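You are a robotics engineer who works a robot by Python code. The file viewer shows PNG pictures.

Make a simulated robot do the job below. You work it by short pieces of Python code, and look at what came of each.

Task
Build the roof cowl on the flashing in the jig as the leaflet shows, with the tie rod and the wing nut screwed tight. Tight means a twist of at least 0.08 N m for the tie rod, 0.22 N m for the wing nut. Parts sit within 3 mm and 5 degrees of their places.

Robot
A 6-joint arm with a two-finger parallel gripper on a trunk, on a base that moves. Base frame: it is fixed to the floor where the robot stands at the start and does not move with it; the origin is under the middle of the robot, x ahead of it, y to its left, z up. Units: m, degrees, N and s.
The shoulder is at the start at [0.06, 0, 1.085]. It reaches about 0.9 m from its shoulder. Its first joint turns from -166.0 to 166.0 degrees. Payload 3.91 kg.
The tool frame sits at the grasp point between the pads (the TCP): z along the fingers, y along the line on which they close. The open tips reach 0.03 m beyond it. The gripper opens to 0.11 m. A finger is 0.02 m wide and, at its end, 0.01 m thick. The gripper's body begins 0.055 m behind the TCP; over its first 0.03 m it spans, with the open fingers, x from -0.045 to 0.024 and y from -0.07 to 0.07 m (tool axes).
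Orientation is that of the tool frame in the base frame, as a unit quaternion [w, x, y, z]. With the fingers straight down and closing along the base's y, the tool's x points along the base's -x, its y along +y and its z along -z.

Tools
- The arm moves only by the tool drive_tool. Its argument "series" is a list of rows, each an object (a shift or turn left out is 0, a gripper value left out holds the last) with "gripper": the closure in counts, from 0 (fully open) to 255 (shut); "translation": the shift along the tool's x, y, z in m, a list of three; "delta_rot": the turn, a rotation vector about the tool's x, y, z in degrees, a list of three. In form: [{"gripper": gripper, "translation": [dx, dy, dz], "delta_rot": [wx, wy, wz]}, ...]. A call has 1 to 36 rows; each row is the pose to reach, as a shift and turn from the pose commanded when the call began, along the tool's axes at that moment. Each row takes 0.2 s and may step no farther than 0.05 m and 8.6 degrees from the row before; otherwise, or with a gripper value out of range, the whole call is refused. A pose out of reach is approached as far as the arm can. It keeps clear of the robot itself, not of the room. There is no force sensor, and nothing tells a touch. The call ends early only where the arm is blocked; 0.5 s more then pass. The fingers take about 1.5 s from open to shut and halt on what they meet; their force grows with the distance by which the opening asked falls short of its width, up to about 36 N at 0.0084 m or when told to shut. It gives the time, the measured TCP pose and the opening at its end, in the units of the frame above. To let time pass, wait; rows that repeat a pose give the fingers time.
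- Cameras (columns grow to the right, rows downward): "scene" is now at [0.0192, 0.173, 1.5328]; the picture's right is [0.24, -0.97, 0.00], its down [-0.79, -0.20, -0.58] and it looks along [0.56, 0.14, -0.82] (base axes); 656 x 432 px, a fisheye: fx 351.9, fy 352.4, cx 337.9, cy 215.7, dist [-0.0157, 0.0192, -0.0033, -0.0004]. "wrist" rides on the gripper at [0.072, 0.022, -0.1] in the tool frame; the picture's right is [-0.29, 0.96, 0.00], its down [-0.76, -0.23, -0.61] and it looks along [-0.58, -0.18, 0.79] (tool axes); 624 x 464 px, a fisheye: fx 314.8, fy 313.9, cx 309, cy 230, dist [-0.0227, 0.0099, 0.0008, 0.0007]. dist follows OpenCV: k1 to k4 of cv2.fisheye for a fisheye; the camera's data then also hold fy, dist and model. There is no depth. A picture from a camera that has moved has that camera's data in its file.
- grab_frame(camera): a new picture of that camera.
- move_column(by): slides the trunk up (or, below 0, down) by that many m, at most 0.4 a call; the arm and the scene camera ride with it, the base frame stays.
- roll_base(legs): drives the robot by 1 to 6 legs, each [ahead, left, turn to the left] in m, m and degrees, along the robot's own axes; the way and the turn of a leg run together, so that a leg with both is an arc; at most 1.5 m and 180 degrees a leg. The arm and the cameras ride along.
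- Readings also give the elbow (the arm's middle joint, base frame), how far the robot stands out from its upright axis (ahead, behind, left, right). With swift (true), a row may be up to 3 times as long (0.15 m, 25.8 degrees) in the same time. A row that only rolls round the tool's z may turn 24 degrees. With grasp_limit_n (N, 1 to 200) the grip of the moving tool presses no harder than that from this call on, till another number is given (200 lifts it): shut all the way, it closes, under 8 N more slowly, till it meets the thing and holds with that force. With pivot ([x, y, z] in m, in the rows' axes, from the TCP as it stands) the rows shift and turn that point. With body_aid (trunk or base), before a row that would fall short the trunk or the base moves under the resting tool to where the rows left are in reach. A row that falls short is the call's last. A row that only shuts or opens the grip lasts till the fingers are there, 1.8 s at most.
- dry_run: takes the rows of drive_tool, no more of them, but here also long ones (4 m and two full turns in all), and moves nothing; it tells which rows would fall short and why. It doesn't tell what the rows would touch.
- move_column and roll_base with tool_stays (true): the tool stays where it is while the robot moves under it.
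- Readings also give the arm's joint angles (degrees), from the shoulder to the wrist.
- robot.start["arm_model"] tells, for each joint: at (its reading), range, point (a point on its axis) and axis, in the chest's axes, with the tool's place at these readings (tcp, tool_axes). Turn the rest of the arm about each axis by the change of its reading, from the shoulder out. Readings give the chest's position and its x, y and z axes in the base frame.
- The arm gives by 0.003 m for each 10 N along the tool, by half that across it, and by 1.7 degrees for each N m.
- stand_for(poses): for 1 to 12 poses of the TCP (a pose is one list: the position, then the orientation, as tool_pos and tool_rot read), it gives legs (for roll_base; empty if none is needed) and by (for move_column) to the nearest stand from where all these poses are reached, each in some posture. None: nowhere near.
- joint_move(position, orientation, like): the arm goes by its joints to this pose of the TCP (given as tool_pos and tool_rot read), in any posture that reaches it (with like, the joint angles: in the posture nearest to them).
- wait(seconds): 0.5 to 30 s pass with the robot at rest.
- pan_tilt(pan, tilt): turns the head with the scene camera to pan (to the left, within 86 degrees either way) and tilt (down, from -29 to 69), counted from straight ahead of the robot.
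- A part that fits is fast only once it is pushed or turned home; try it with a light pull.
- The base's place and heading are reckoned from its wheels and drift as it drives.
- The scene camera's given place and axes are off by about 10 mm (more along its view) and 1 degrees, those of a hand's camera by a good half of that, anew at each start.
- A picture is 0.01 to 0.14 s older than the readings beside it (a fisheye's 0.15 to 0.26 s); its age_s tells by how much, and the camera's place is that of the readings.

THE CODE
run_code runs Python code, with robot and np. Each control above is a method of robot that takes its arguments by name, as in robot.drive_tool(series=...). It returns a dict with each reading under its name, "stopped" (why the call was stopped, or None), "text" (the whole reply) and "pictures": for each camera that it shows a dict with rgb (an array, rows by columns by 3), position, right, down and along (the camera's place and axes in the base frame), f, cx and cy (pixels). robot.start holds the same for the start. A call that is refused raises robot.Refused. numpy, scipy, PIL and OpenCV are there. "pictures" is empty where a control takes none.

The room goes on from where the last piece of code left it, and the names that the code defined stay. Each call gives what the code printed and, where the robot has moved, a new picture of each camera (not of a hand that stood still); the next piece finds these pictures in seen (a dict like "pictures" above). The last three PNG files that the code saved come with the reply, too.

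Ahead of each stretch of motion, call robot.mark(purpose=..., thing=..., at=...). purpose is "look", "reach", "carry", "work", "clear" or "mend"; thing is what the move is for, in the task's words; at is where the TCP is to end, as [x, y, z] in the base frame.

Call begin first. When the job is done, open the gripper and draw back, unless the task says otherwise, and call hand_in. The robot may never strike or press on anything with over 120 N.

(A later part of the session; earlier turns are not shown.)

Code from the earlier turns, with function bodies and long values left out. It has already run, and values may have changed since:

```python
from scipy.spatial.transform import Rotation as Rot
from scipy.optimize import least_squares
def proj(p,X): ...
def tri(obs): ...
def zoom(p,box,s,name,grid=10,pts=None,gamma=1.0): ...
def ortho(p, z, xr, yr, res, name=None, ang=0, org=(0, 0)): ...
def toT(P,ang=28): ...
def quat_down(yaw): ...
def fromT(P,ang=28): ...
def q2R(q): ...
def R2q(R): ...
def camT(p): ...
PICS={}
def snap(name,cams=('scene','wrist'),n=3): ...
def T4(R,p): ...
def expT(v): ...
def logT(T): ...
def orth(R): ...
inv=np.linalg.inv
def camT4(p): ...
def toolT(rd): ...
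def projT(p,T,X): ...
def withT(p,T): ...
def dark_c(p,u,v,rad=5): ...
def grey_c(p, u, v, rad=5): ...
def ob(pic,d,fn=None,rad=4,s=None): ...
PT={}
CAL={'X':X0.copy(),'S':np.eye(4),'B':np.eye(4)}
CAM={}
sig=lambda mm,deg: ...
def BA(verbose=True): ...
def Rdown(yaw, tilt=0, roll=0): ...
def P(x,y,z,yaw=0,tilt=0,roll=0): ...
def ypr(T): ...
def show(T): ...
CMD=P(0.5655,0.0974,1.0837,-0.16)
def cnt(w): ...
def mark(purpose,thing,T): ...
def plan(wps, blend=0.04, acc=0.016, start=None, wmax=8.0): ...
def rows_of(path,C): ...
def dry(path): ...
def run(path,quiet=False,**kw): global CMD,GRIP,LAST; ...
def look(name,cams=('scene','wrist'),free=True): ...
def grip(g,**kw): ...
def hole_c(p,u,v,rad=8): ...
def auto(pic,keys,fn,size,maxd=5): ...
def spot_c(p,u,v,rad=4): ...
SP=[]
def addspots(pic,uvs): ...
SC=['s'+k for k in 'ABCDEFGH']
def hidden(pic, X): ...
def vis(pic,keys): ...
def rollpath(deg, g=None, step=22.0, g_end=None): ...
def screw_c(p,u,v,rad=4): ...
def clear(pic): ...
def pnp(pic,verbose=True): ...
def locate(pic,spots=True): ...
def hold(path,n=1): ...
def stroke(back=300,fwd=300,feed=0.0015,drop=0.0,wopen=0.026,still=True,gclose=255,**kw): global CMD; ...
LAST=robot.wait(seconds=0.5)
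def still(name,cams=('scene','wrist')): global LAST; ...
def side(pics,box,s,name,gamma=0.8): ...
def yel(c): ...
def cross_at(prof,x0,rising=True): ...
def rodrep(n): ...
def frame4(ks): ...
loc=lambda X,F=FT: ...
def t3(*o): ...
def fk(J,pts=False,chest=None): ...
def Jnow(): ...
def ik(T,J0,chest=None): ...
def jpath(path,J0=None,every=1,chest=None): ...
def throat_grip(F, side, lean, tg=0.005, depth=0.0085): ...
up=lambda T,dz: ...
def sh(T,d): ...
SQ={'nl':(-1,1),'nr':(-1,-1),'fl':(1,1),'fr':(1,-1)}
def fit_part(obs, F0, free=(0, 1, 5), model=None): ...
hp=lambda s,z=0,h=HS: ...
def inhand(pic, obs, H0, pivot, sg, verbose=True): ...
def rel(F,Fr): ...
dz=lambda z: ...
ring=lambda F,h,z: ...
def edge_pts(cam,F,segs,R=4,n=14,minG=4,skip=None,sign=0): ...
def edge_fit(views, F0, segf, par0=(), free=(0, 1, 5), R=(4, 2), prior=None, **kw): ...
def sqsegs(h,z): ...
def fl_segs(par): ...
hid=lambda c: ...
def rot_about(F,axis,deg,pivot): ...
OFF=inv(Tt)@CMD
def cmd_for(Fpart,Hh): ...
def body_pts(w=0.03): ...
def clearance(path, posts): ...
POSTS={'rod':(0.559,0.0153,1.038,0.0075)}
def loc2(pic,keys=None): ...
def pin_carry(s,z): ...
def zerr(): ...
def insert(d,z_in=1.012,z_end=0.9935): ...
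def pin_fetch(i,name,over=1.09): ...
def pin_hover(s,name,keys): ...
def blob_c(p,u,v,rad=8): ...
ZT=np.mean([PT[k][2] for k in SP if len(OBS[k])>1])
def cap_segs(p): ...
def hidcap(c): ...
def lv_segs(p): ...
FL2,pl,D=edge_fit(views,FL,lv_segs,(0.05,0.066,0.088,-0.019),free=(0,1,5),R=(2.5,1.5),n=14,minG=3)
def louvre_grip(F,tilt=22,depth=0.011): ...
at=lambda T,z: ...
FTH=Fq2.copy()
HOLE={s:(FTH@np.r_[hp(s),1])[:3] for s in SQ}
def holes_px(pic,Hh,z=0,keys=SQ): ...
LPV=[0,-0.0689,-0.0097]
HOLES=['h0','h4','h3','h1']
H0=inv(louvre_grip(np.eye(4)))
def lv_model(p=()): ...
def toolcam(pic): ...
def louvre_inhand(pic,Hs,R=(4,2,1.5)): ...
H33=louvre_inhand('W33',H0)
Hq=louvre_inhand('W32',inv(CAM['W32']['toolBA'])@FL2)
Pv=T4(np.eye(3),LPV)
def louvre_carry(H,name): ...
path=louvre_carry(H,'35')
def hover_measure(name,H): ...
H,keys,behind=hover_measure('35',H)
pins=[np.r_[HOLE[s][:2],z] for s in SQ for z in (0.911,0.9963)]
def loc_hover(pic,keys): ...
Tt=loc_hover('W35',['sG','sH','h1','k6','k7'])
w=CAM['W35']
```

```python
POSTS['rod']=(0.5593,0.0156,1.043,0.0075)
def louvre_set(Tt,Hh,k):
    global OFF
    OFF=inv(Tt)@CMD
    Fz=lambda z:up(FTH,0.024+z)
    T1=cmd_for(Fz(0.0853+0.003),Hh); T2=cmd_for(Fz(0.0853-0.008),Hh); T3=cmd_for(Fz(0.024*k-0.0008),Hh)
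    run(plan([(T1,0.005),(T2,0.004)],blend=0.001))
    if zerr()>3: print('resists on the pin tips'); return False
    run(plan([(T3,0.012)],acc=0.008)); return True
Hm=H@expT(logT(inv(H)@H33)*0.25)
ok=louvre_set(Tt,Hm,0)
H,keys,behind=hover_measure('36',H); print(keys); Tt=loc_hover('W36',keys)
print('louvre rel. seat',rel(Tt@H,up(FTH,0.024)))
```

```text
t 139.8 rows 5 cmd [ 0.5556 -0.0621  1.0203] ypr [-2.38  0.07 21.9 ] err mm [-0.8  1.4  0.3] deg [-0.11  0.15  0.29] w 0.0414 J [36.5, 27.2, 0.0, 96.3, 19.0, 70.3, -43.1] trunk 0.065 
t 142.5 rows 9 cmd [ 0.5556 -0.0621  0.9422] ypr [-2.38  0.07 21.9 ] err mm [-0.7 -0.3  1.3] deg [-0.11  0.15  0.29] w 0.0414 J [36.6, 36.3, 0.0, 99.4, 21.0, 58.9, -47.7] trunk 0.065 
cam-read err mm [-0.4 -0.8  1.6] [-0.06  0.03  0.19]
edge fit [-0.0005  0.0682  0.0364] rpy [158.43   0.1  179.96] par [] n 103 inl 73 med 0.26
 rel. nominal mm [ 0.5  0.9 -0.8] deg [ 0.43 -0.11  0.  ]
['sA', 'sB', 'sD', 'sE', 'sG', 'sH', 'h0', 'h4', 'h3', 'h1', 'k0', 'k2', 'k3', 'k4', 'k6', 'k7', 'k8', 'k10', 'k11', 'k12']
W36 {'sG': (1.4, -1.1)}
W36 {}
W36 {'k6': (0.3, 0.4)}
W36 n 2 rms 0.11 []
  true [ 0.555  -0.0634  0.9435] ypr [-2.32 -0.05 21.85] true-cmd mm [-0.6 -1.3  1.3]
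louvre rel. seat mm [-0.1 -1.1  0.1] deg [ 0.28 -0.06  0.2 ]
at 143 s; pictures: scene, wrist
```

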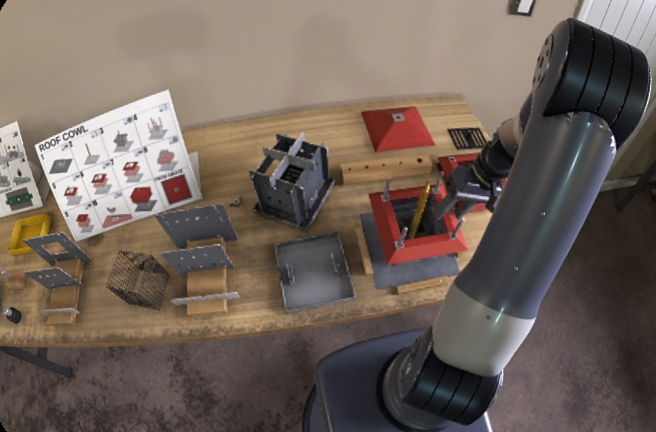

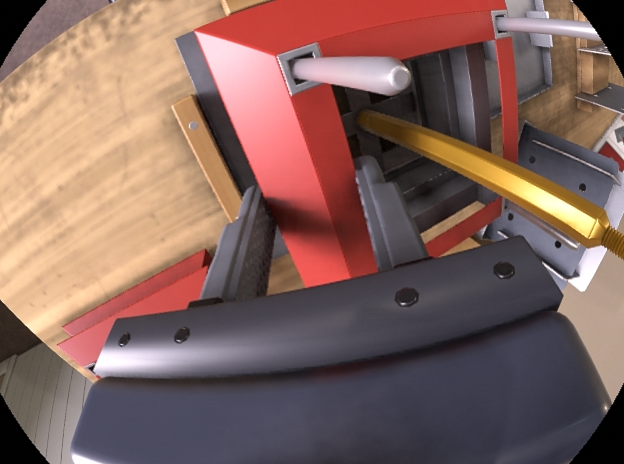

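```python
def louvre_next(Fn,name,tilt=22,depth=0.011,w=0.056):
    G=sh(louvre_grip(Fn,tilt,depth),[0.0010,0.0020,-0.0005]); PRE=G@dz(-0.028)
    back=CMD@dz(-0.035); mark('clear','louvre',back)
    run([(CMD.copy(),cnt(0.053))],quiet=True)
    via=sh(back,[0.01,-0.08,0.012])
    path=plan([(back,0.025),(via,0.04),(sh(PRE,[-0.02,0.015,0.025]),0.045,cnt(w)),(PRE,0.03)],blend=[0.015,0.04,0.03])
    c=clearance(path,POSTS); print(c)
    if min(c.values())<0.012: return
    mark('reach','louvre',G); run(path); still(name); pic='W'+name
    clear(pic); CAM[pic]=withT(PICS[pic],PICS[pic]['tool']@CAL['X'])
    auto(pic,vis(pic,HOLES),hole_c,0.007,3); pnp(pic,False); auto(pic,vis(pic,['k3','k4','k5','k11','k13','k7']),spot_c,0.003,1.5); Tt=pnp(pic)
    Fq,_,_=edge_fit([(CAM[pic],hid(pic))],Fn,lv_model,(),free=(0,1,5),R=(6,3,1.5),n=8,minG=5)
    zoom(CAM[pic],(190,0,620,300),3,'a.png',pts=proj(CAM[pic],ring(Fq,0.058,0)+ring(Fq,0.066,0)+ring(Fq,0.05,0)+ring(Fq,0.088,-0.0182)),grid=20)
    return Fq,Tt
FLb,Tt=louvre_next(up(FL2,-0.024),'37')
```

```text
{'rod': 0.029, 'nr': 0.037, 'nl': 0.101, 'fr': 0.025, 'fl': 0.099}
t 146.5 rows 11 cmd [ 0.692  -0.3083  0.9002] ypr [-1.56 -0.   22.  ] err mm [1.1 0.1 1.5] deg [-0.08  0.07 -0.05] w 0.0556 J [46.3, 77.6, 0.0, 24.6, 15.3, 93.5, -46.1] trunk 0.065 
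cam-read err mm [2.6 0.  1. ] [-0.15 -0.03  0.26]
W37 {'h0': (0.6, 1.0), 'h4': (0.8, 0.8), 'h3': (1.4, -1.6), 'h1': (0.9, 0.3)}
W37 {'k3': (-0.6, 0.2), 'k5': (0.0, 0.3), 'k11': (-0.6, 0.1), 'k13': (0.0, 0.3), 'k7': (0.2, -0.0)}
W37 n 9 rms 0.59 [('h3', [-0.6, 2.2])]
  true [ 0.6932 -0.3084  0.9009] ypr [-1.51 -0.05 21.89] true-cmd mm [ 1.2 -0.1  0.7]
edge fit [ 0.6938 -0.2235  0.8669] rpy [ 0.   0.  -1.5] par [] n 159 inl 143 med 0.23
at 147 s; pictures: scene, wrist, a.png
```

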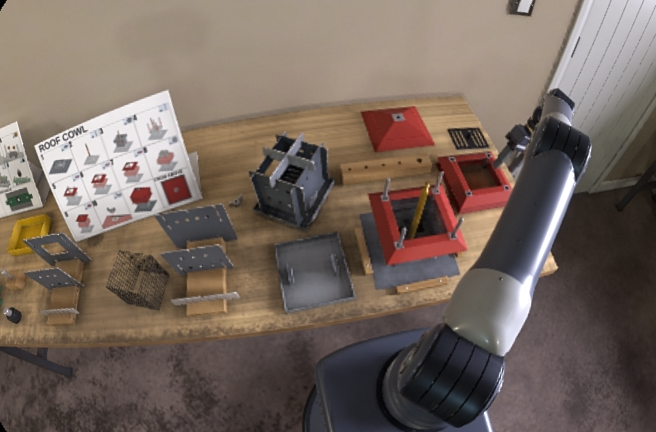

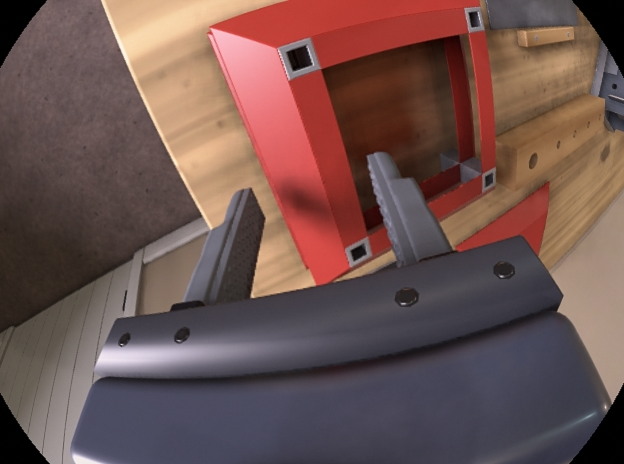

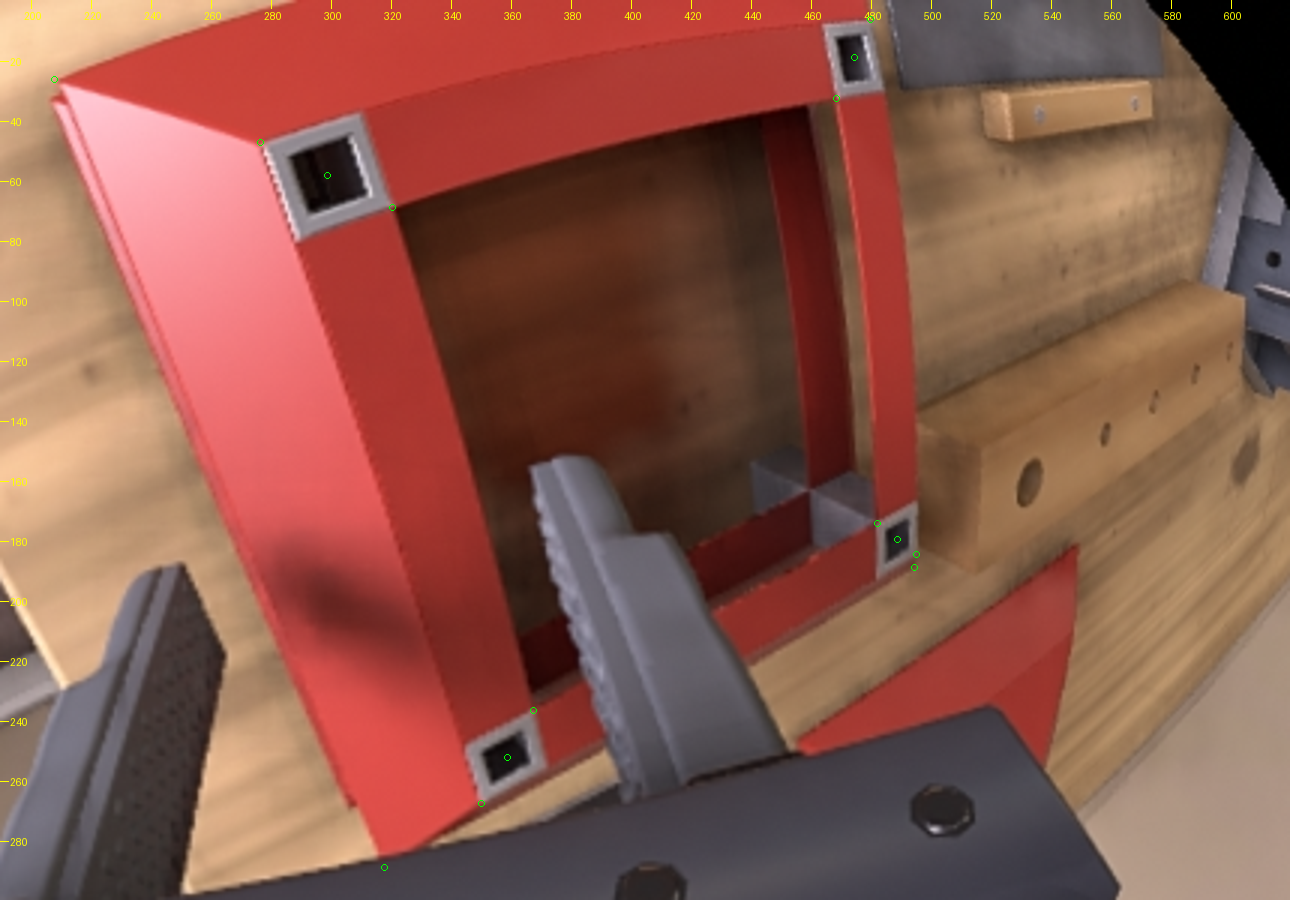

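```python
def louvre_inhand(pic,Hs,R=(4,2,1.5)):
    c=toolcam(pic); Pv=T4(np.eye(3),LPV)
    Hh,_,D=edge_fit([(c,hid('t'+pic))],H0@Pv,lambda p:[(np.array(a)-LPV,np.array(b)-LPV) for a,b in lv_model()],(),free=(0,1,2,3,4,5),R=R,n=8,minG=5,prior=[.001,.0004,.0003,.004,.004,.004])
    Hh=Hh@inv(Pv); print(' rel. nominal',rel(Hh@Pv,H0@Pv)); return Hh
G=louvre_grip(FLb)@inv(Tt)@CMD; G=sh(G,[0,0,0])
run(plan([(G,0.015,cnt(0.053))])+[(G,255)]); look('38',('wrist',))
H=louvre_inhand('W38',H0)
def louvre_carry(H):
    Tn=sh(up(FTH,0.024+0.0855+0.006)@inv(H),[0.0006,0.0003,0]); hi=Tn[2,3]+0.058
    mid=T4(Tn[:3,:3],[0.655,-0.25,hi])
    path=plan([(sh(CMD,[-0.002,0.003,0.025]),0.015),(mid,0.04),(at(Tn,hi),0.04),(Tn,0.02)],blend=[0.01,0.035,0.012],acc=0.012)
    c=np.array([(T@H)[:3,3] for T,g in path]); print(c.round(3).tolist()); print(dry(path),clearance(path,POSTS))
    return path
path=louvre_carry(H)
mark('carry','louvre',up(FTH,0.048)@inv(H))
run(path); H,keys,behind=hover_measure('39',H); Tt=loc_hover('W39',['sG','sH','k6','k7'])
print('sleeve feet rel. pin tips',rel(Tt@H@dz(-0.024),up(FTH,0.0853)))
w=CAM['W39']
zoom(w,(440,150,530,225),12,'a.png',pts=proj(w,[np.r_[HOLE['fl'][:2],0.9963],[0.5593,0.0156,1.043]]+[(Tt@H@np.r_[0.058+a,0.058+b,-0.024,1])[:3] for a,b in((0,0),(-.008,-.008),(.008,-.008),(-.008,.008))]),gamma=0.7)
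```

```text
t 148.6 rows 4 cmd [ 0.6906 -0.2994  0.8741] ypr [-1.55  0.05 22.11] err mm [-0.9 -1.4  1.7] deg [-0.09  0.41  0.25] w 0.0414 J [46.0, 78.3, 0.0, 27.8, 15.3, 89.9, -46.9] trunk 0.065 
cam-read err mm [-0.6 -2.5  0.1] [0.02 0.18 0.2 ]
edge fit [-0.0019  0.0005  0.0208] rpy [158.63   0.16 179.95] par [] n 119 inl 100 med 0.2
 rel. nominal mm [ 1.9  1.1 -1.5] deg [ 0.63 -0.17 -0.02]
[[0.694, -0.222, 0.871], [0.693, -0.22, 0.885], [0.691, -0.217, 0.902], [0.686, -0.211, 0.928], [0.68, -0.202, 0.964], [0.674, -0.193, 1.001], [0.668, -0.184, 1.038], [0.66, -0.173, 1.071], [0.646, -0.148, 1.084], [0.628, -0.113, 1.084], [0.61, -0.079, 1.084], [0.591, -0.045, 1.084], [0.574, -0.012, 1.084], [0.562, 0.01, 1.083], [0.559, 0.015, 1.068], [0.559, 0.015, 1.049], [0.559, 0.015, 1.032], [0.559, 0.015, 1.026]]
every row is in reach {'rod': 0.05, 'nr': 0.046, 'nl': 0.121, 'fr': 0.046, 'fl': 0.121}
t 152.7 rows 18 cmd [ 0.5541 -0.0621  1.036 ] ypr [-2.51 -0.17 21.37] err mm [-3.8  0.5  0.8] deg [-0.16  0.11  0.06] w 0.0414 J [36.5, 25.1, 0.0, 96.0, 18.3, 72.1, -41.8] trunk 0.065 
cam-read err mm [-1.4  0.   0.6] [-0.18 -0.07  0.02]
edge fit [-0.0009  0.0004  0.0191] rpy [ 158.07    0.38 -179.85] par [] n 82 inl 63 med 0.2
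 rel. nominal mm [0.9 0.4 0. ] deg [ 0.07 -0.3  -0.29]
W39 {'sG': (-0.5, -1.4), 'sH': (-0.3, -1.2)}
W39 {}
W39 {'k6': (0.0, 0.2)}
W39 n 3 rms 0.06 []
  true [ 0.5514 -0.062   1.0367] ypr [-2.48 -0.2  21.21] true-cmd mm [-2.8  0.1  0.7]
sleeve feet rel. pin tips mm [-2.8 -0.6  7.5] deg [-0.72 -0.1  -0.24]
at 153 s; pictures: scene, wrist, a.png
```

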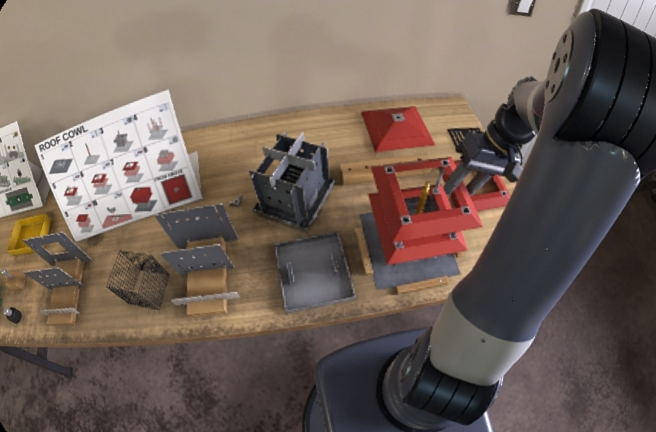

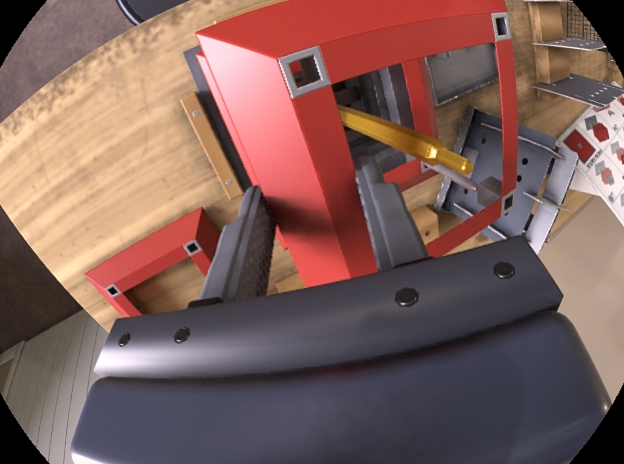

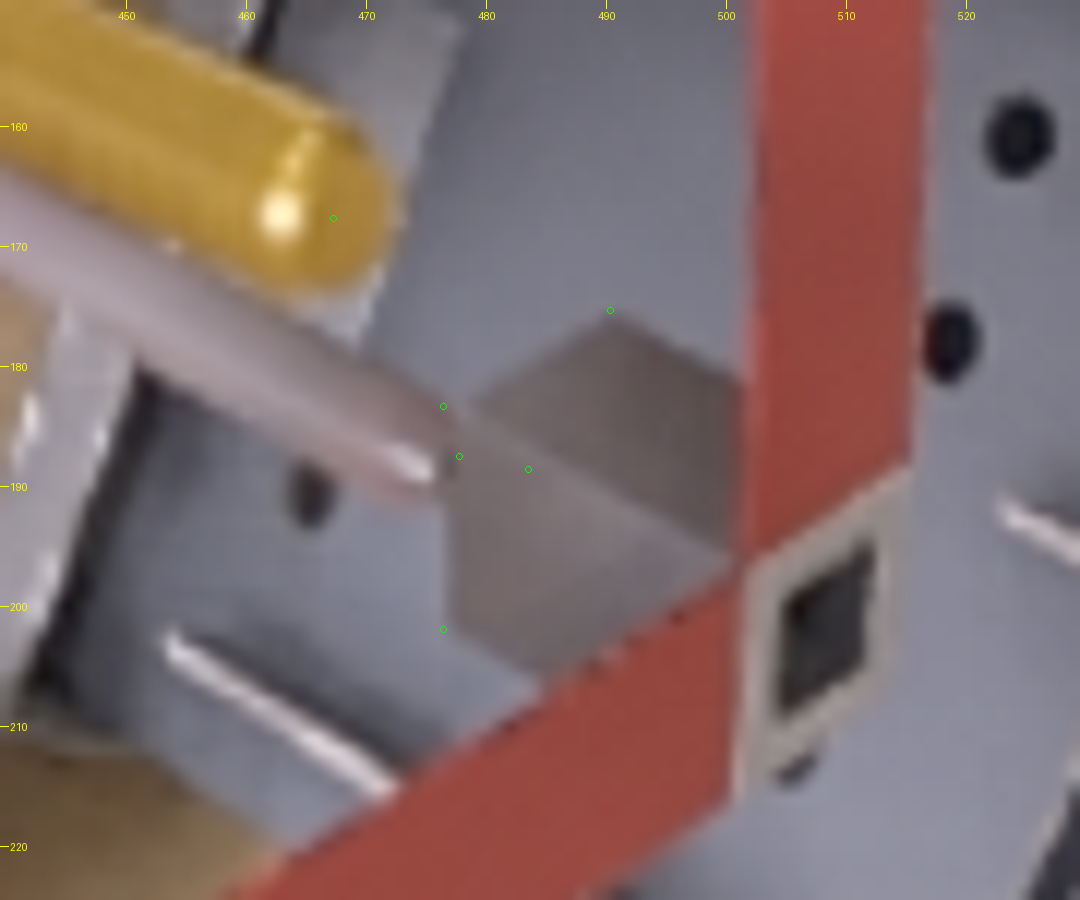

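```python
H39=H.copy(); H38=louvre_inhand('W38',H0); Hm=H39@expT(logT(inv(H39)@H38)*0.5)
print(rel(Tt@Hm@dz(-0.024),up(FTH,0.0853)))
ok=louvre_set(Tt,Hm,1)
H,keys,behind=hover_measure('40',H); Tt=loc_hover('W40',['sG','sH','k6','k7'])
print('louvre rel. seat',rel(Tt@Hm,up(FTH,0.048)))
```

```text
edge fit [-0.0019  0.0005  0.0208] rpy [158.63   0.16 179.95] par [] n 119 inl 100 med 0.2
 rel. nominal mm [ 1.9  1.1 -1.5] deg [ 0.63 -0.17 -0.02]
mm [-2.5 -0.2  7.1] deg [-0.45 -0.03 -0.11]
t 154.4 rows 5 cmd [ 0.5568 -0.0622  1.0203] ypr [-2.39 -0.2  21.82] err mm [-1.6  1.8  1.3] deg [-0.39 -0.05 -0.17] w 0.0414 J [36.3, 27.1, 0.0, 96.4, 18.8, 70.0, -42.4] trunk 0.065 
t 156.2 rows 7 cmd [ 0.5568 -0.0622  0.9662] ypr [-2.39 -0.2  21.82] err mm [-1.9  0.1  0.1] deg [ 0.29 -0.1  -0.29] w 0.0414 J [36.5, 33.4, 0.0, 98.8, 20.4, 62.1, -46.0] trunk 0.065 
cam-read err mm [-0.3  0.8  0.4] [-0.   -0.25 -0.15]
edge fit [0.0006 0.0008 0.0191] rpy [158.    -0.14 179.79] par [] n 67 inl 44 med 0.27
 rel. nominal mm [-0.6  0.8  0.2] deg [-0.    0.05  0.25]
W40 {'sG': (1.1, -1.1)}
W40 {}
W40 {'k6': (-0.1, -0.0)}
W40 n 2 rms 0.10 []
  true [ 0.5551 -0.0626  0.9663] ypr [-2.62 -0.09 21.93] true-cmd mm [-1.7 -0.4  0.2]
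louvre rel. seat mm [ 1.4 -0.4 -1. ] deg [ 0.28 -0.14 -0.25]
at 157 s; pictures: scene, wrist
```

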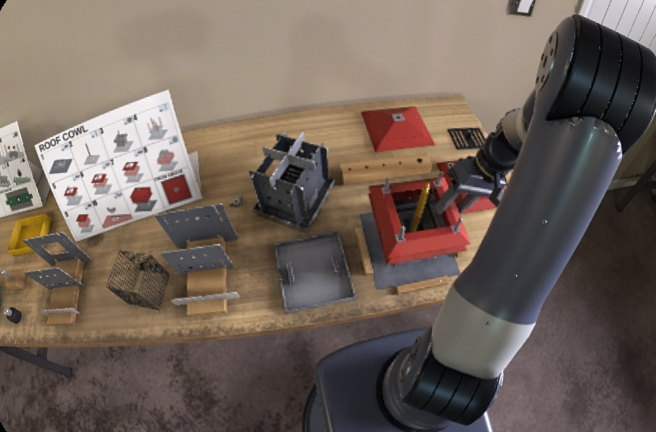

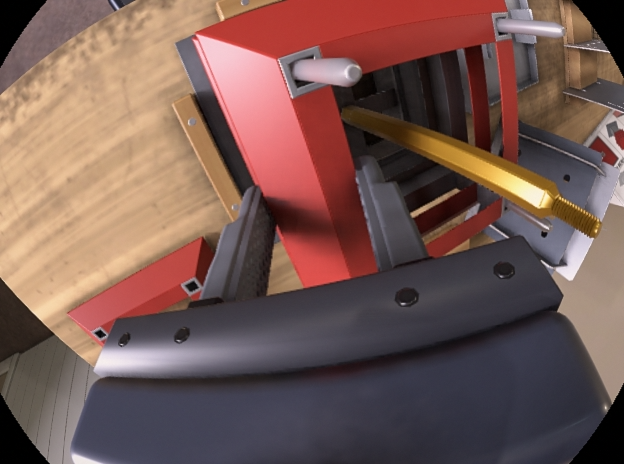

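```python
FLc,Tt=louvre_next(up(FLb,-0.024),'41',tilt=6,depth=0.0109,w=0.052)
print(ZT,FLc[2,3]-ZT)
```

```text
{'rod': 0.029, 'nr': 0.047, 'nl': 0.101, 'fr': 0.039, 'fl': 0.099}
t 160.2 rows 12 cmd [ 0.6929 -0.2953  0.8795] ypr [-1.5 -0.   6. ] err mm [-2.  -1.7  0.4] deg [-0.16  0.28 -0.09] w 0.0524 J [42.1, 68.9, 0.0, 44.3, 4.5, 70.9, -42.3] trunk 0.065 
cam-read err mm [-1.7 -2.7 -0. ] [-0.21  0.13  0.09]
W41 {'h0': (-0.2, -0.6)}
W41 {'k5': (0.6, 0.2), 'k13': (0.6, 0.2)}
W41 n 3 rms 0.21 []
  true [ 0.6912 -0.2975  0.88  ] ypr [-1.52 -0.19  5.81] true-cmd mm [-1.7 -2.1  0.4]
edge fit [ 0.6932 -0.2245  0.8429] rpy [ 0.    0.   -1.53] par [] n 163 inl 140 med 0.22
0.8189167436008413 0.02394895278194409
at 161 s; pictures: scene, wrist, a.png
```

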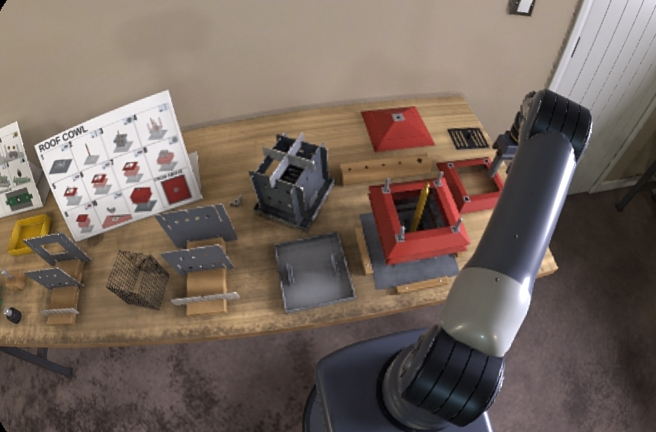

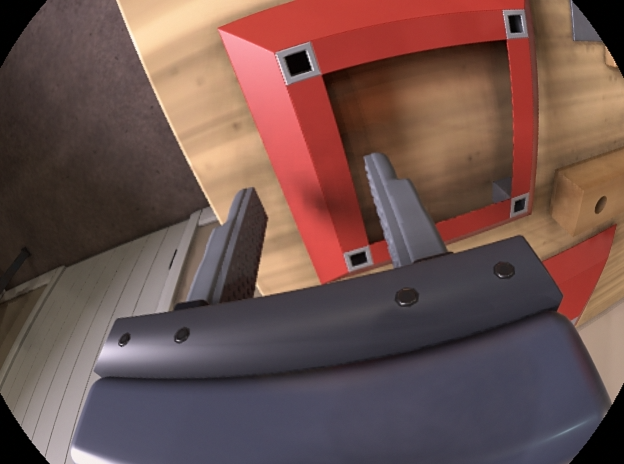

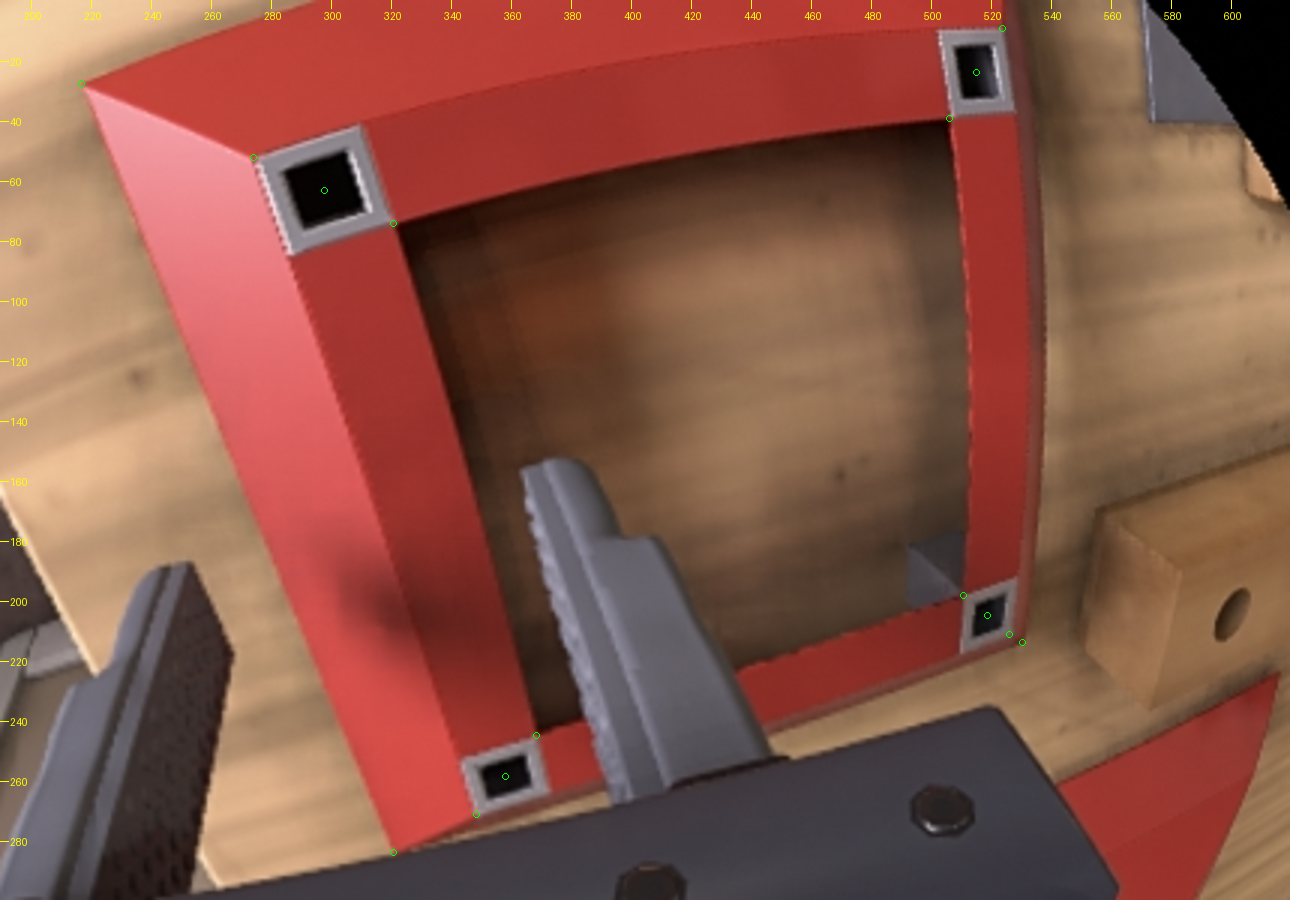

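```python
G=up(louvre_grip(FLc,6,0.0109)@inv(Tt)@CMD,-0.0007)
run(plan([(up(G,0.004),0.015,cnt(0.049)),(G,0.004)],blend=0.002)); print('z err',zerr())
run([(G,255)],grasp_limit_n=14); look('42',('wrist',))
H0=inv(louvre_grip(np.eye(4),6,0.0109)); H=louvre_inhand('W42',H0)
T1=sh(G,[-0.002,0.003,0.02]); mark('carry','louvre',up(FTH,0.072)@inv(H))
run(plan([(T1,0.012)])); still('43'); H=louvre_inhand('W43',H0)
side(['W42','W43'],(180,0,560,300),2,'a.png',1.0)
```

```text
t 161.6 rows 4 cmd [ 0.693  -0.2932  0.851 ] ypr [-1.51  0.19  6.19] err mm [-0.9 -1.5  1.7] deg [-0.34  0.   -0.1 ] w 0.0494 J [41.9, 70.9, 0.0, 45.2, 4.9, 67.6, -42.5] trunk 0.065 
z err 1.6734432410075994
t 162.8 rows 1 cmd [ 0.693  -0.2932  0.851 ] ypr [-1.51  0.19  6.19] err mm [-1.6 -1.5  1.7] deg [-0.57  0.06 -0.09] w 0.0387 J [42.0, 70.9, 0.0, 45.2, 4.8, 67.6, -42.5] trunk 0.065 
cam-read err mm [-0.2 -1.4  2.1] [-0.46 -0.03 -0.01]
edge fit [-0.0003  0.0006  0.0208] rpy [174.92  -0.2  179.94] par [] n 112 inl 80 med 0.28
 rel. nominal mm [ 0.3  0.8 -1.6] deg [0.92 0.2  0.08]
t 163.9 rows 3 cmd [ 0.691  -0.2902  0.871 ] ypr [-1.51  0.19  6.19] err mm [-1.2 -2.3  1.1] deg [-0.2   0.08 -0.09] w 0.0387 J [41.9, 68.7, 0.0, 46.3, 5.0, 68.8, -42.4] trunk 0.065 
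cam-read err mm [-0.9 -2.  -0.7] [-0.27 -0.04  0.03]
edge fit [-0.0003  0.0007  0.0195] rpy [174.32  -0.17 179.92] par [] n 104 inl 76 med 0.24
 rel. nominal mm [ 0.3  0.8 -0.3] deg [0.32 0.16 0.1 ]
at 164 s; pictures: scene, wrist, a.png
```

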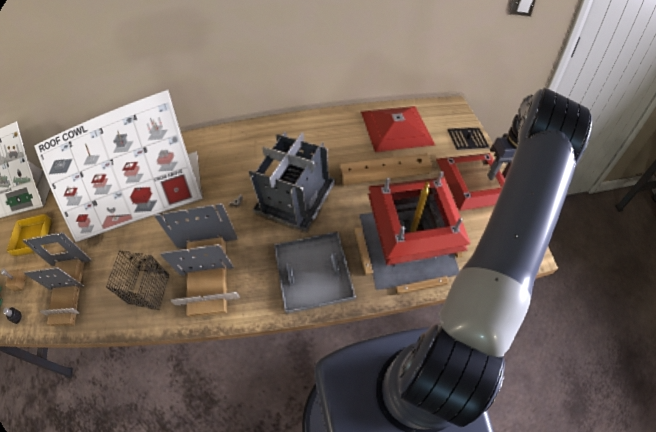

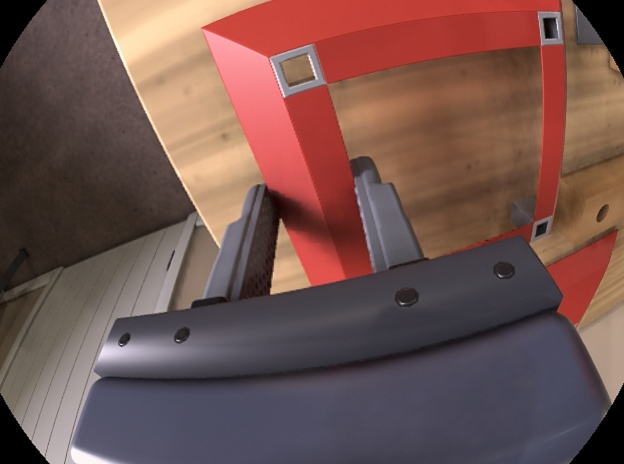

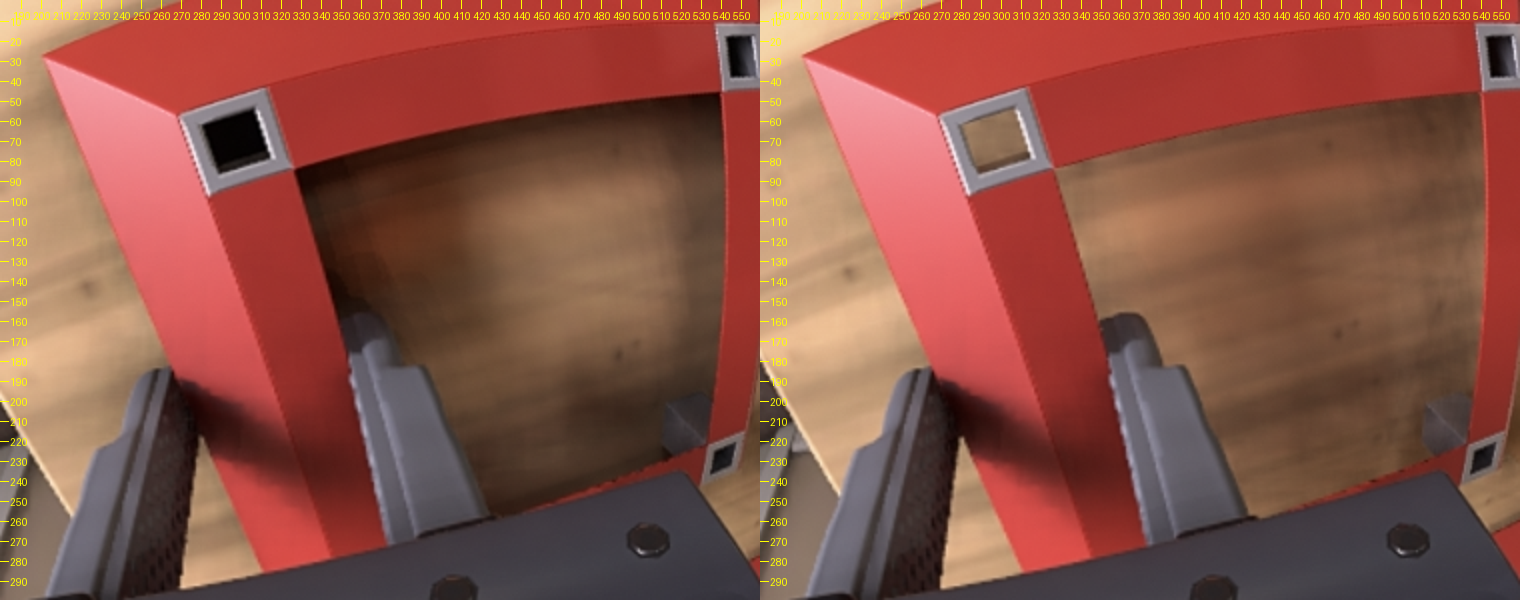

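```python
H43=H.copy(); H42=louvre_inhand('W42',H0); H=H43@expT(logT(inv(H43)@H42)*0.4)
Tn=sh(up(FTH,0.024+0.0855+0.006)@inv(H),[0.0012,0.0003,0]); hi=Tn[2,3]+0.058
path=plan([(T4(Tn[:3,:3],[0.655,-0.25,hi]),0.04),(at(Tn,hi),0.04),(Tn,0.02)],blend=[0.035,0.012],acc=0.012)
print(np.array([(T@H)[:3,3] for T,g in path]).round(3).tolist(),clearance(path,POSTS))
run(path); Hq,keys,behind=hover_measure('44',H); print(keys); Tt=loc_hover('W44',[k for k in keys if k in ('sG','sH','sA','k6','k7')])
for Hh in (H,Hq): print('sleeve feet rel. pin tips',rel(Tt@Hh@dz(-0.024),up(FTH,0.0853)))
w=CAM['W44']
zoom(w,(440,150,560,245),10,'a.png',pts=proj(w,[np.r_[HOLE['fl'][:2],0.9963],[0.5593,0.0156,1.043]]+[(Tt@H@np.r_[0.058+a,0.058+b,-0.024,1])[:3] for a,b in((0,0),(-.008,-.008),(.008,-.008),(-.008,.008))]),gamma=0.7)
zoom(w,(265,35,335,105),10,'b.png',pts=proj(w,[np.r_[HOLE['nr'][:2],0.9963]]+[(Tt@H@np.r_[-0.058+a,-0.058+b,-0.024,1])[:3] for a,b in((-.0048,-.0048),(.0048,-.0048),(-.0048,.0048),(.0048,.0048))]),gamma=0.7)
```

```text
edge fit [-0.0003  0.0006  0.0208] rpy [174.92  -0.2  179.94] par [] n 112 inl 80 med 0.28
 rel. nominal mm [ 0.3  0.8 -1.6] deg [0.92 0.2  0.08]
[[0.692, -0.218, 0.868], [0.69, -0.214, 0.885], [0.685, -0.209, 0.914], [0.679, -0.202, 0.952], [0.673, -0.195, 0.991], [0.667, -0.189, 1.029], [0.66, -0.18, 1.066], [0.648, -0.157, 1.083], [0.63, -0.123, 1.084], [0.612, -0.087, 1.084], [0.594, -0.051, 1.084], [0.576, -0.017, 1.084], [0.563, 0.009, 1.084], [0.56, 0.015, 1.07], [0.56, 0.015, 1.05], [0.56, 0.015, 1.032], [0.56, 0.015, 1.026]] {'rod': 0.047, 'nr': 0.047, 'nl': 0.121, 'fr': 0.044, 'fl': 0.12}
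t 168.1 rows 17 cmd [ 0.5564 -0.0567  1.0367] ypr [-2.61  0.17  5.44] err mm [1.3 0.1 0.7] deg [-0.    0.24  0.07] w 0.0387 J [28.5, 20.3, 0.0, 99.9, 5.4, 62.4, -28.7] trunk 0.065 
cam-read err mm [-0.7  0.9  1.8] [-0.14  0.22  0.08]
edge fit [-0.0002  0.0006  0.0199] rpy [ 174.42   -0.22 -179.95] par [] n 107 inl 74 med 0.23
 rel. nominal mm [ 0.2  0.7 -0.7] deg [ 0.42  0.23 -0.03]
['sD', 'sE', 'h1', 'k3', 'k6', 'k11', 'k12']
W44 {}
W44 {}
W44 {'k6': (0.8, 0.6)}
W44 n 1 rms 0.12 []
  true [ 0.5564 -0.0565  1.038 ] ypr [-2.6  -0.1   5.34] true-cmd mm [-0.1  0.2  1.3]
sleeve feet rel. pin tips mm [0.9 0.5 7.4] deg [-0.1   0.27  0.01]
sleeve feet rel. pin tips mm [1.  0.4 7.3] deg [-0.24  0.33 -0.11]
at 169 s; pictures: scene, wrist, a.png, b.png
```

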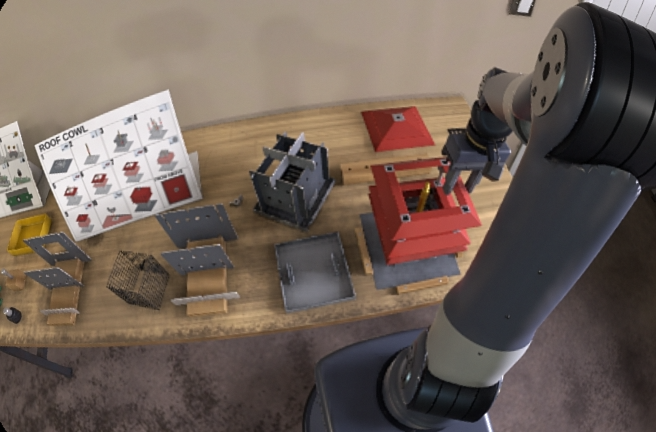

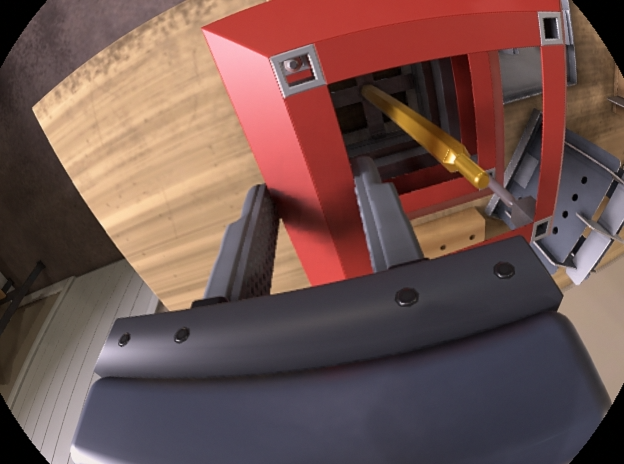

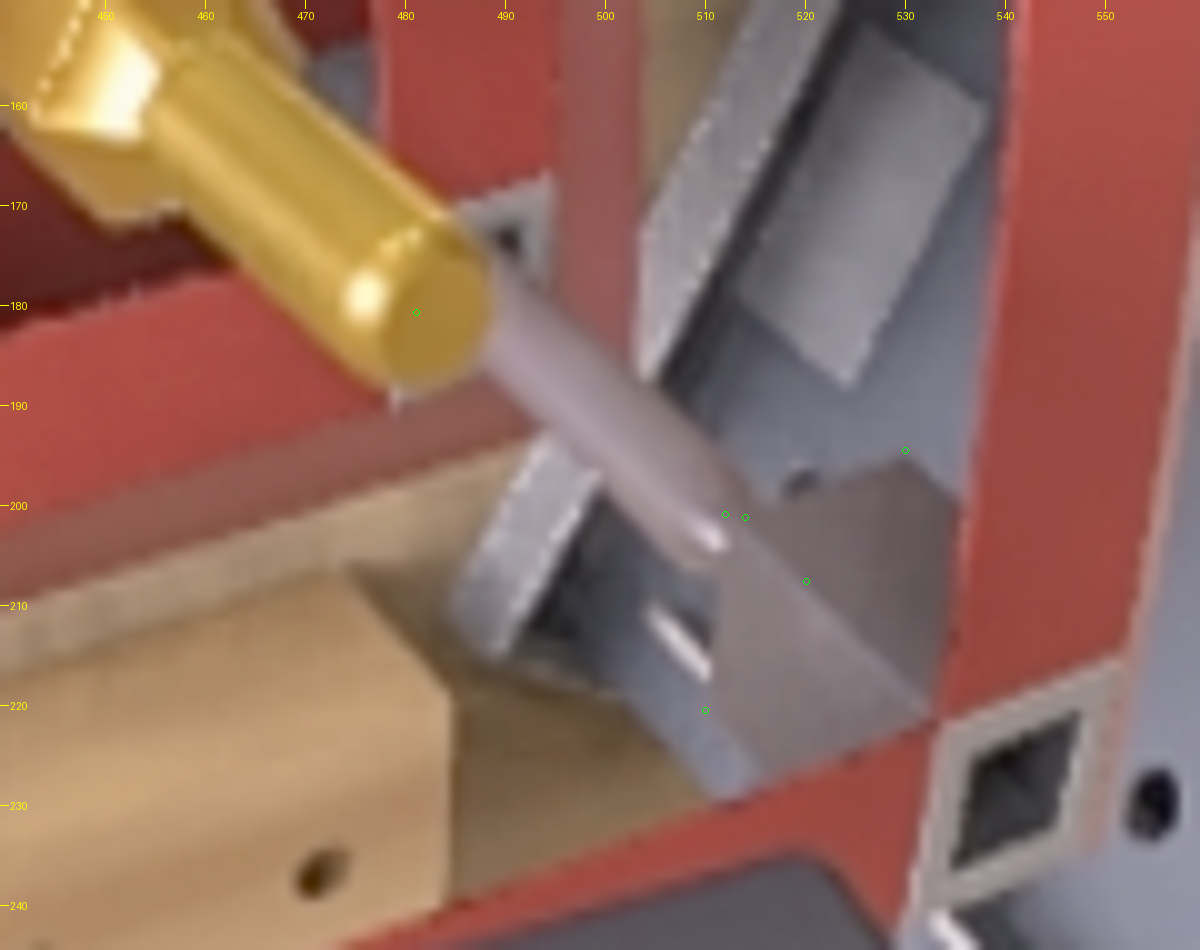

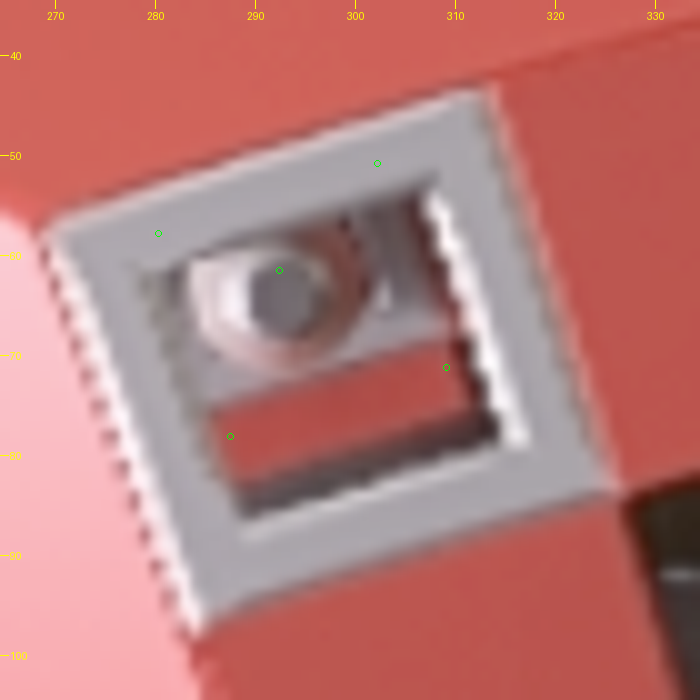

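```python
Tt=sh(Tt,[-0.0013,0.0001,0])
ok=louvre_set(Tt,H,2)
still('45'); Hq=louvre_inhand('W45',H); print('louvre rel. seat',rel(toolT(LAST)@H,up(FTH,0.072)))
zoom(PICS['S45'],(90,180,260,330),8,'a.png')
```

```text
t 169.7 rows 4 cmd [ 0.5566 -0.0572  1.0211] ypr [-2.62  0.45  5.54] err mm [-0.9 -0.1  1.2] deg [ 0.12 -0.01  0.05] w 0.0387 J [28.9, 21.7, 0.0, 101.3, 6.1, 59.2, -29.7] trunk 0.065 
t 171.1 rows 5 cmd [ 0.5566 -0.0572  0.991 ] ypr [-2.62  0.45  5.54] err mm [-0.6 -0.   2.1] deg [0.04 0.13 0.06] w 0.0387 J [28.8, 24.9, 0.0, 103.2, 6.4, 54.3, -30.2] trunk 0.065 
cam-read err mm [ 0.9 -0.7  1.9] [-0.02 -0.07  0.14]
edge fit [-0.0003  0.001   0.0204] rpy [ 174.6    -0.16 -179.99] par [] n 100 inl 65 med 0.27
 rel. nominal mm [ 0.3  1.1 -1.2] deg [0.6  0.16 0.  ]
louvre rel. seat mm [ 0.9 -0.3  0.2] deg [ 0.11 -0.26  0.05]
at 172 s; pictures: scene, wrist, a.png
```

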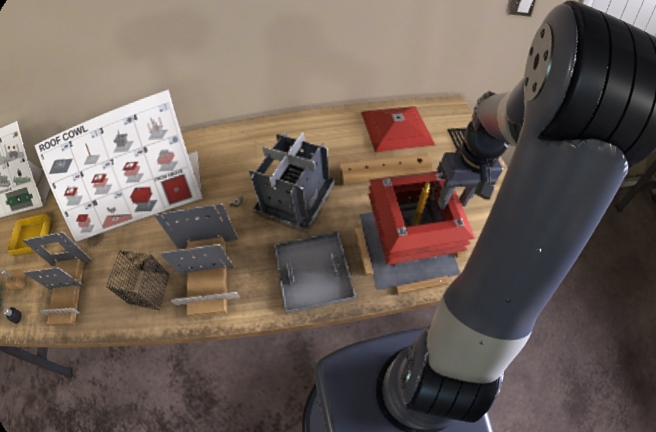

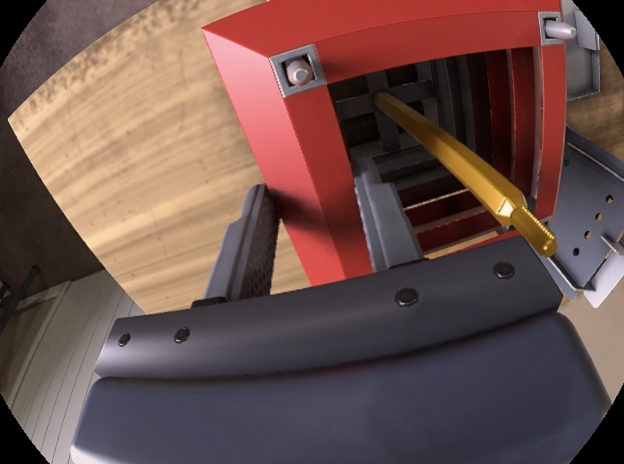

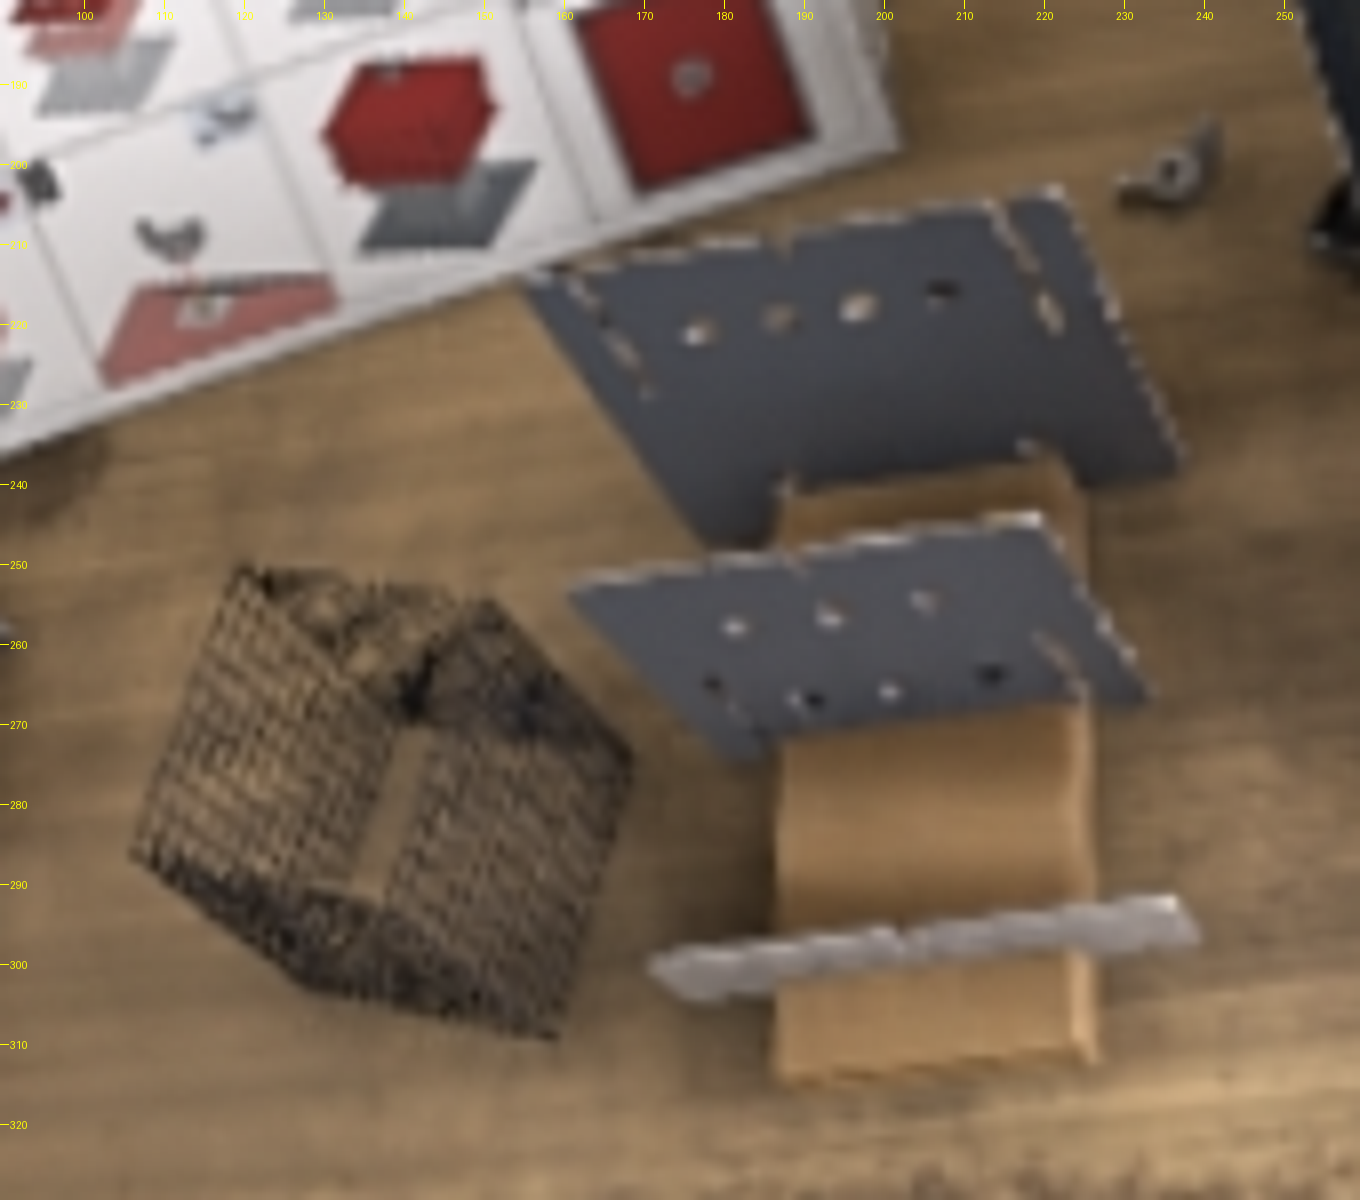

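```python
s=CAM['S2']; s45=withT(PICS['S45'],camT4(s))
ob_=[('S2',hp('nr',0,1),158.8,309.3),('S2',hp('fr',0,1),169.3,274.3),('S2',hp('nl',0,1),128,303),('S2',hp('nl',1,1),106,286),('S2',hp('fl',1,1),119.7,249.3),('S2',hp('fr',1,1),151.5,254),
     ('S0',hp('nr',0,1),117,302),('S0',hp('fr',0,1),127,269),('S0',hp('nl',0,1),91,297.5),('S0',hp('nl',1,1),68,280.7),('S0',hp('fl',1,1),81,247.3),('S0',hp('fr',1,1),107,250),
     ('S1',hp('nl',0,1),280,279),('S1',hp('nr',0,1),300,299),('S1',hp('fr',0,1),328,279.5),('S1',hp('fr',1,1),326,256),('S1',hp('fl',1,1),303,237),('S1',hp('nl',1,1),275,253)]
def resm(x):
    F=T4(Rot.from_euler('z',x[2]).as_matrix(),[x[0],x[1],ZT])
    return np.concatenate([proj(CAM[c],(F@np.r_[m[0]*x[3],m[1]*x[3],m[2]*x[4],1])[:3])[0]-[u,v] for c,m,u,v in ob_])
sm=least_squares(resm,[0.52,0.65,-0.3,0.045,0.09],loss='soft_l1'); print(sm.x,np.degrees(sm.x[2]),sm.fun.round(1))
FM=T4(Rot.from_euler('z',sm.x[2]).as_matrix(),[sm.x[0],sm.x[1],ZT]); MH,MZ=sm.x[3:]
# plates in the holders beside it
print(tri([(CAM['S2'],154,214),(CAM['S1'],348.5,231)]),tri([(CAM['S2'],222,202.5),(CAM['S1'],406,255)]),tri([(CAM['S2'],160.5,253.5),(CAM['S1'],333.5,260)]),tri([(CAM['S2'],220,244),(CAM['S1'],383,281.5)]))
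print(tri([(CAM['S2'],63,231),(CAM['S1'],269.5,194)]),tri([(CAM['S2'],57,267),(CAM['S1'],250,218)]))
print(PT['nut'],PT['lf_br'],PT['lf_tr'],PT['lf_tl'],PT['lf_bl'])
```

```text
[ 0.5598  0.6493 -0.2968  0.0463  0.1003] -17.006679327420827 [-0.   0.1  0.1 -0.6  0.  -0.3 -0.1  0.1 -0.2  0.1 -0.4  0.2 -0.2 -0.4 -0.5 -0.3 -0.5 -0.  -0.  -0.3 -0.7 -0.2 -0.1 -0.8  0.2 -0.   0.1  0.8 -0.4  2.4 -0.
  0.6  0.9  0.4 -0.1  0.9]
(array([0.6808, 0.5812, 0.9405]), [array([0.3, 0. ]), array([-0.2, -0.2])]) (array([0.6562, 0.4086, 0.9652]), [array([ 0.2, -0. ]), array([-0.1, -0.1])]) (array([0.5768, 0.5589, 0.9374]), [array([-0.3, -0. ]), array([0.2, 0.2])]) (array([0.5533, 0.4149, 0.9715]), [array([-0.8,  0.2]), array([0.7, 0.3])])
(array([0.6584, 0.8249, 0.9791]), [array([-0.6, -0.2]), array([0.3, 0.5])]) (array([0.5617, 0.8158, 0.9729]), [array([1.8, 1. ]), array([-0.8, -1.6])])
[0.7594 0.4079 0.832 ] [0.798  0.5018 0.8244] [0.9582 0.5289 1.0771] [0.9226 0.9741 1.0617] [0.752  0.932  0.8063]
at 172 s; pictures: none, as the robot has not moved
```

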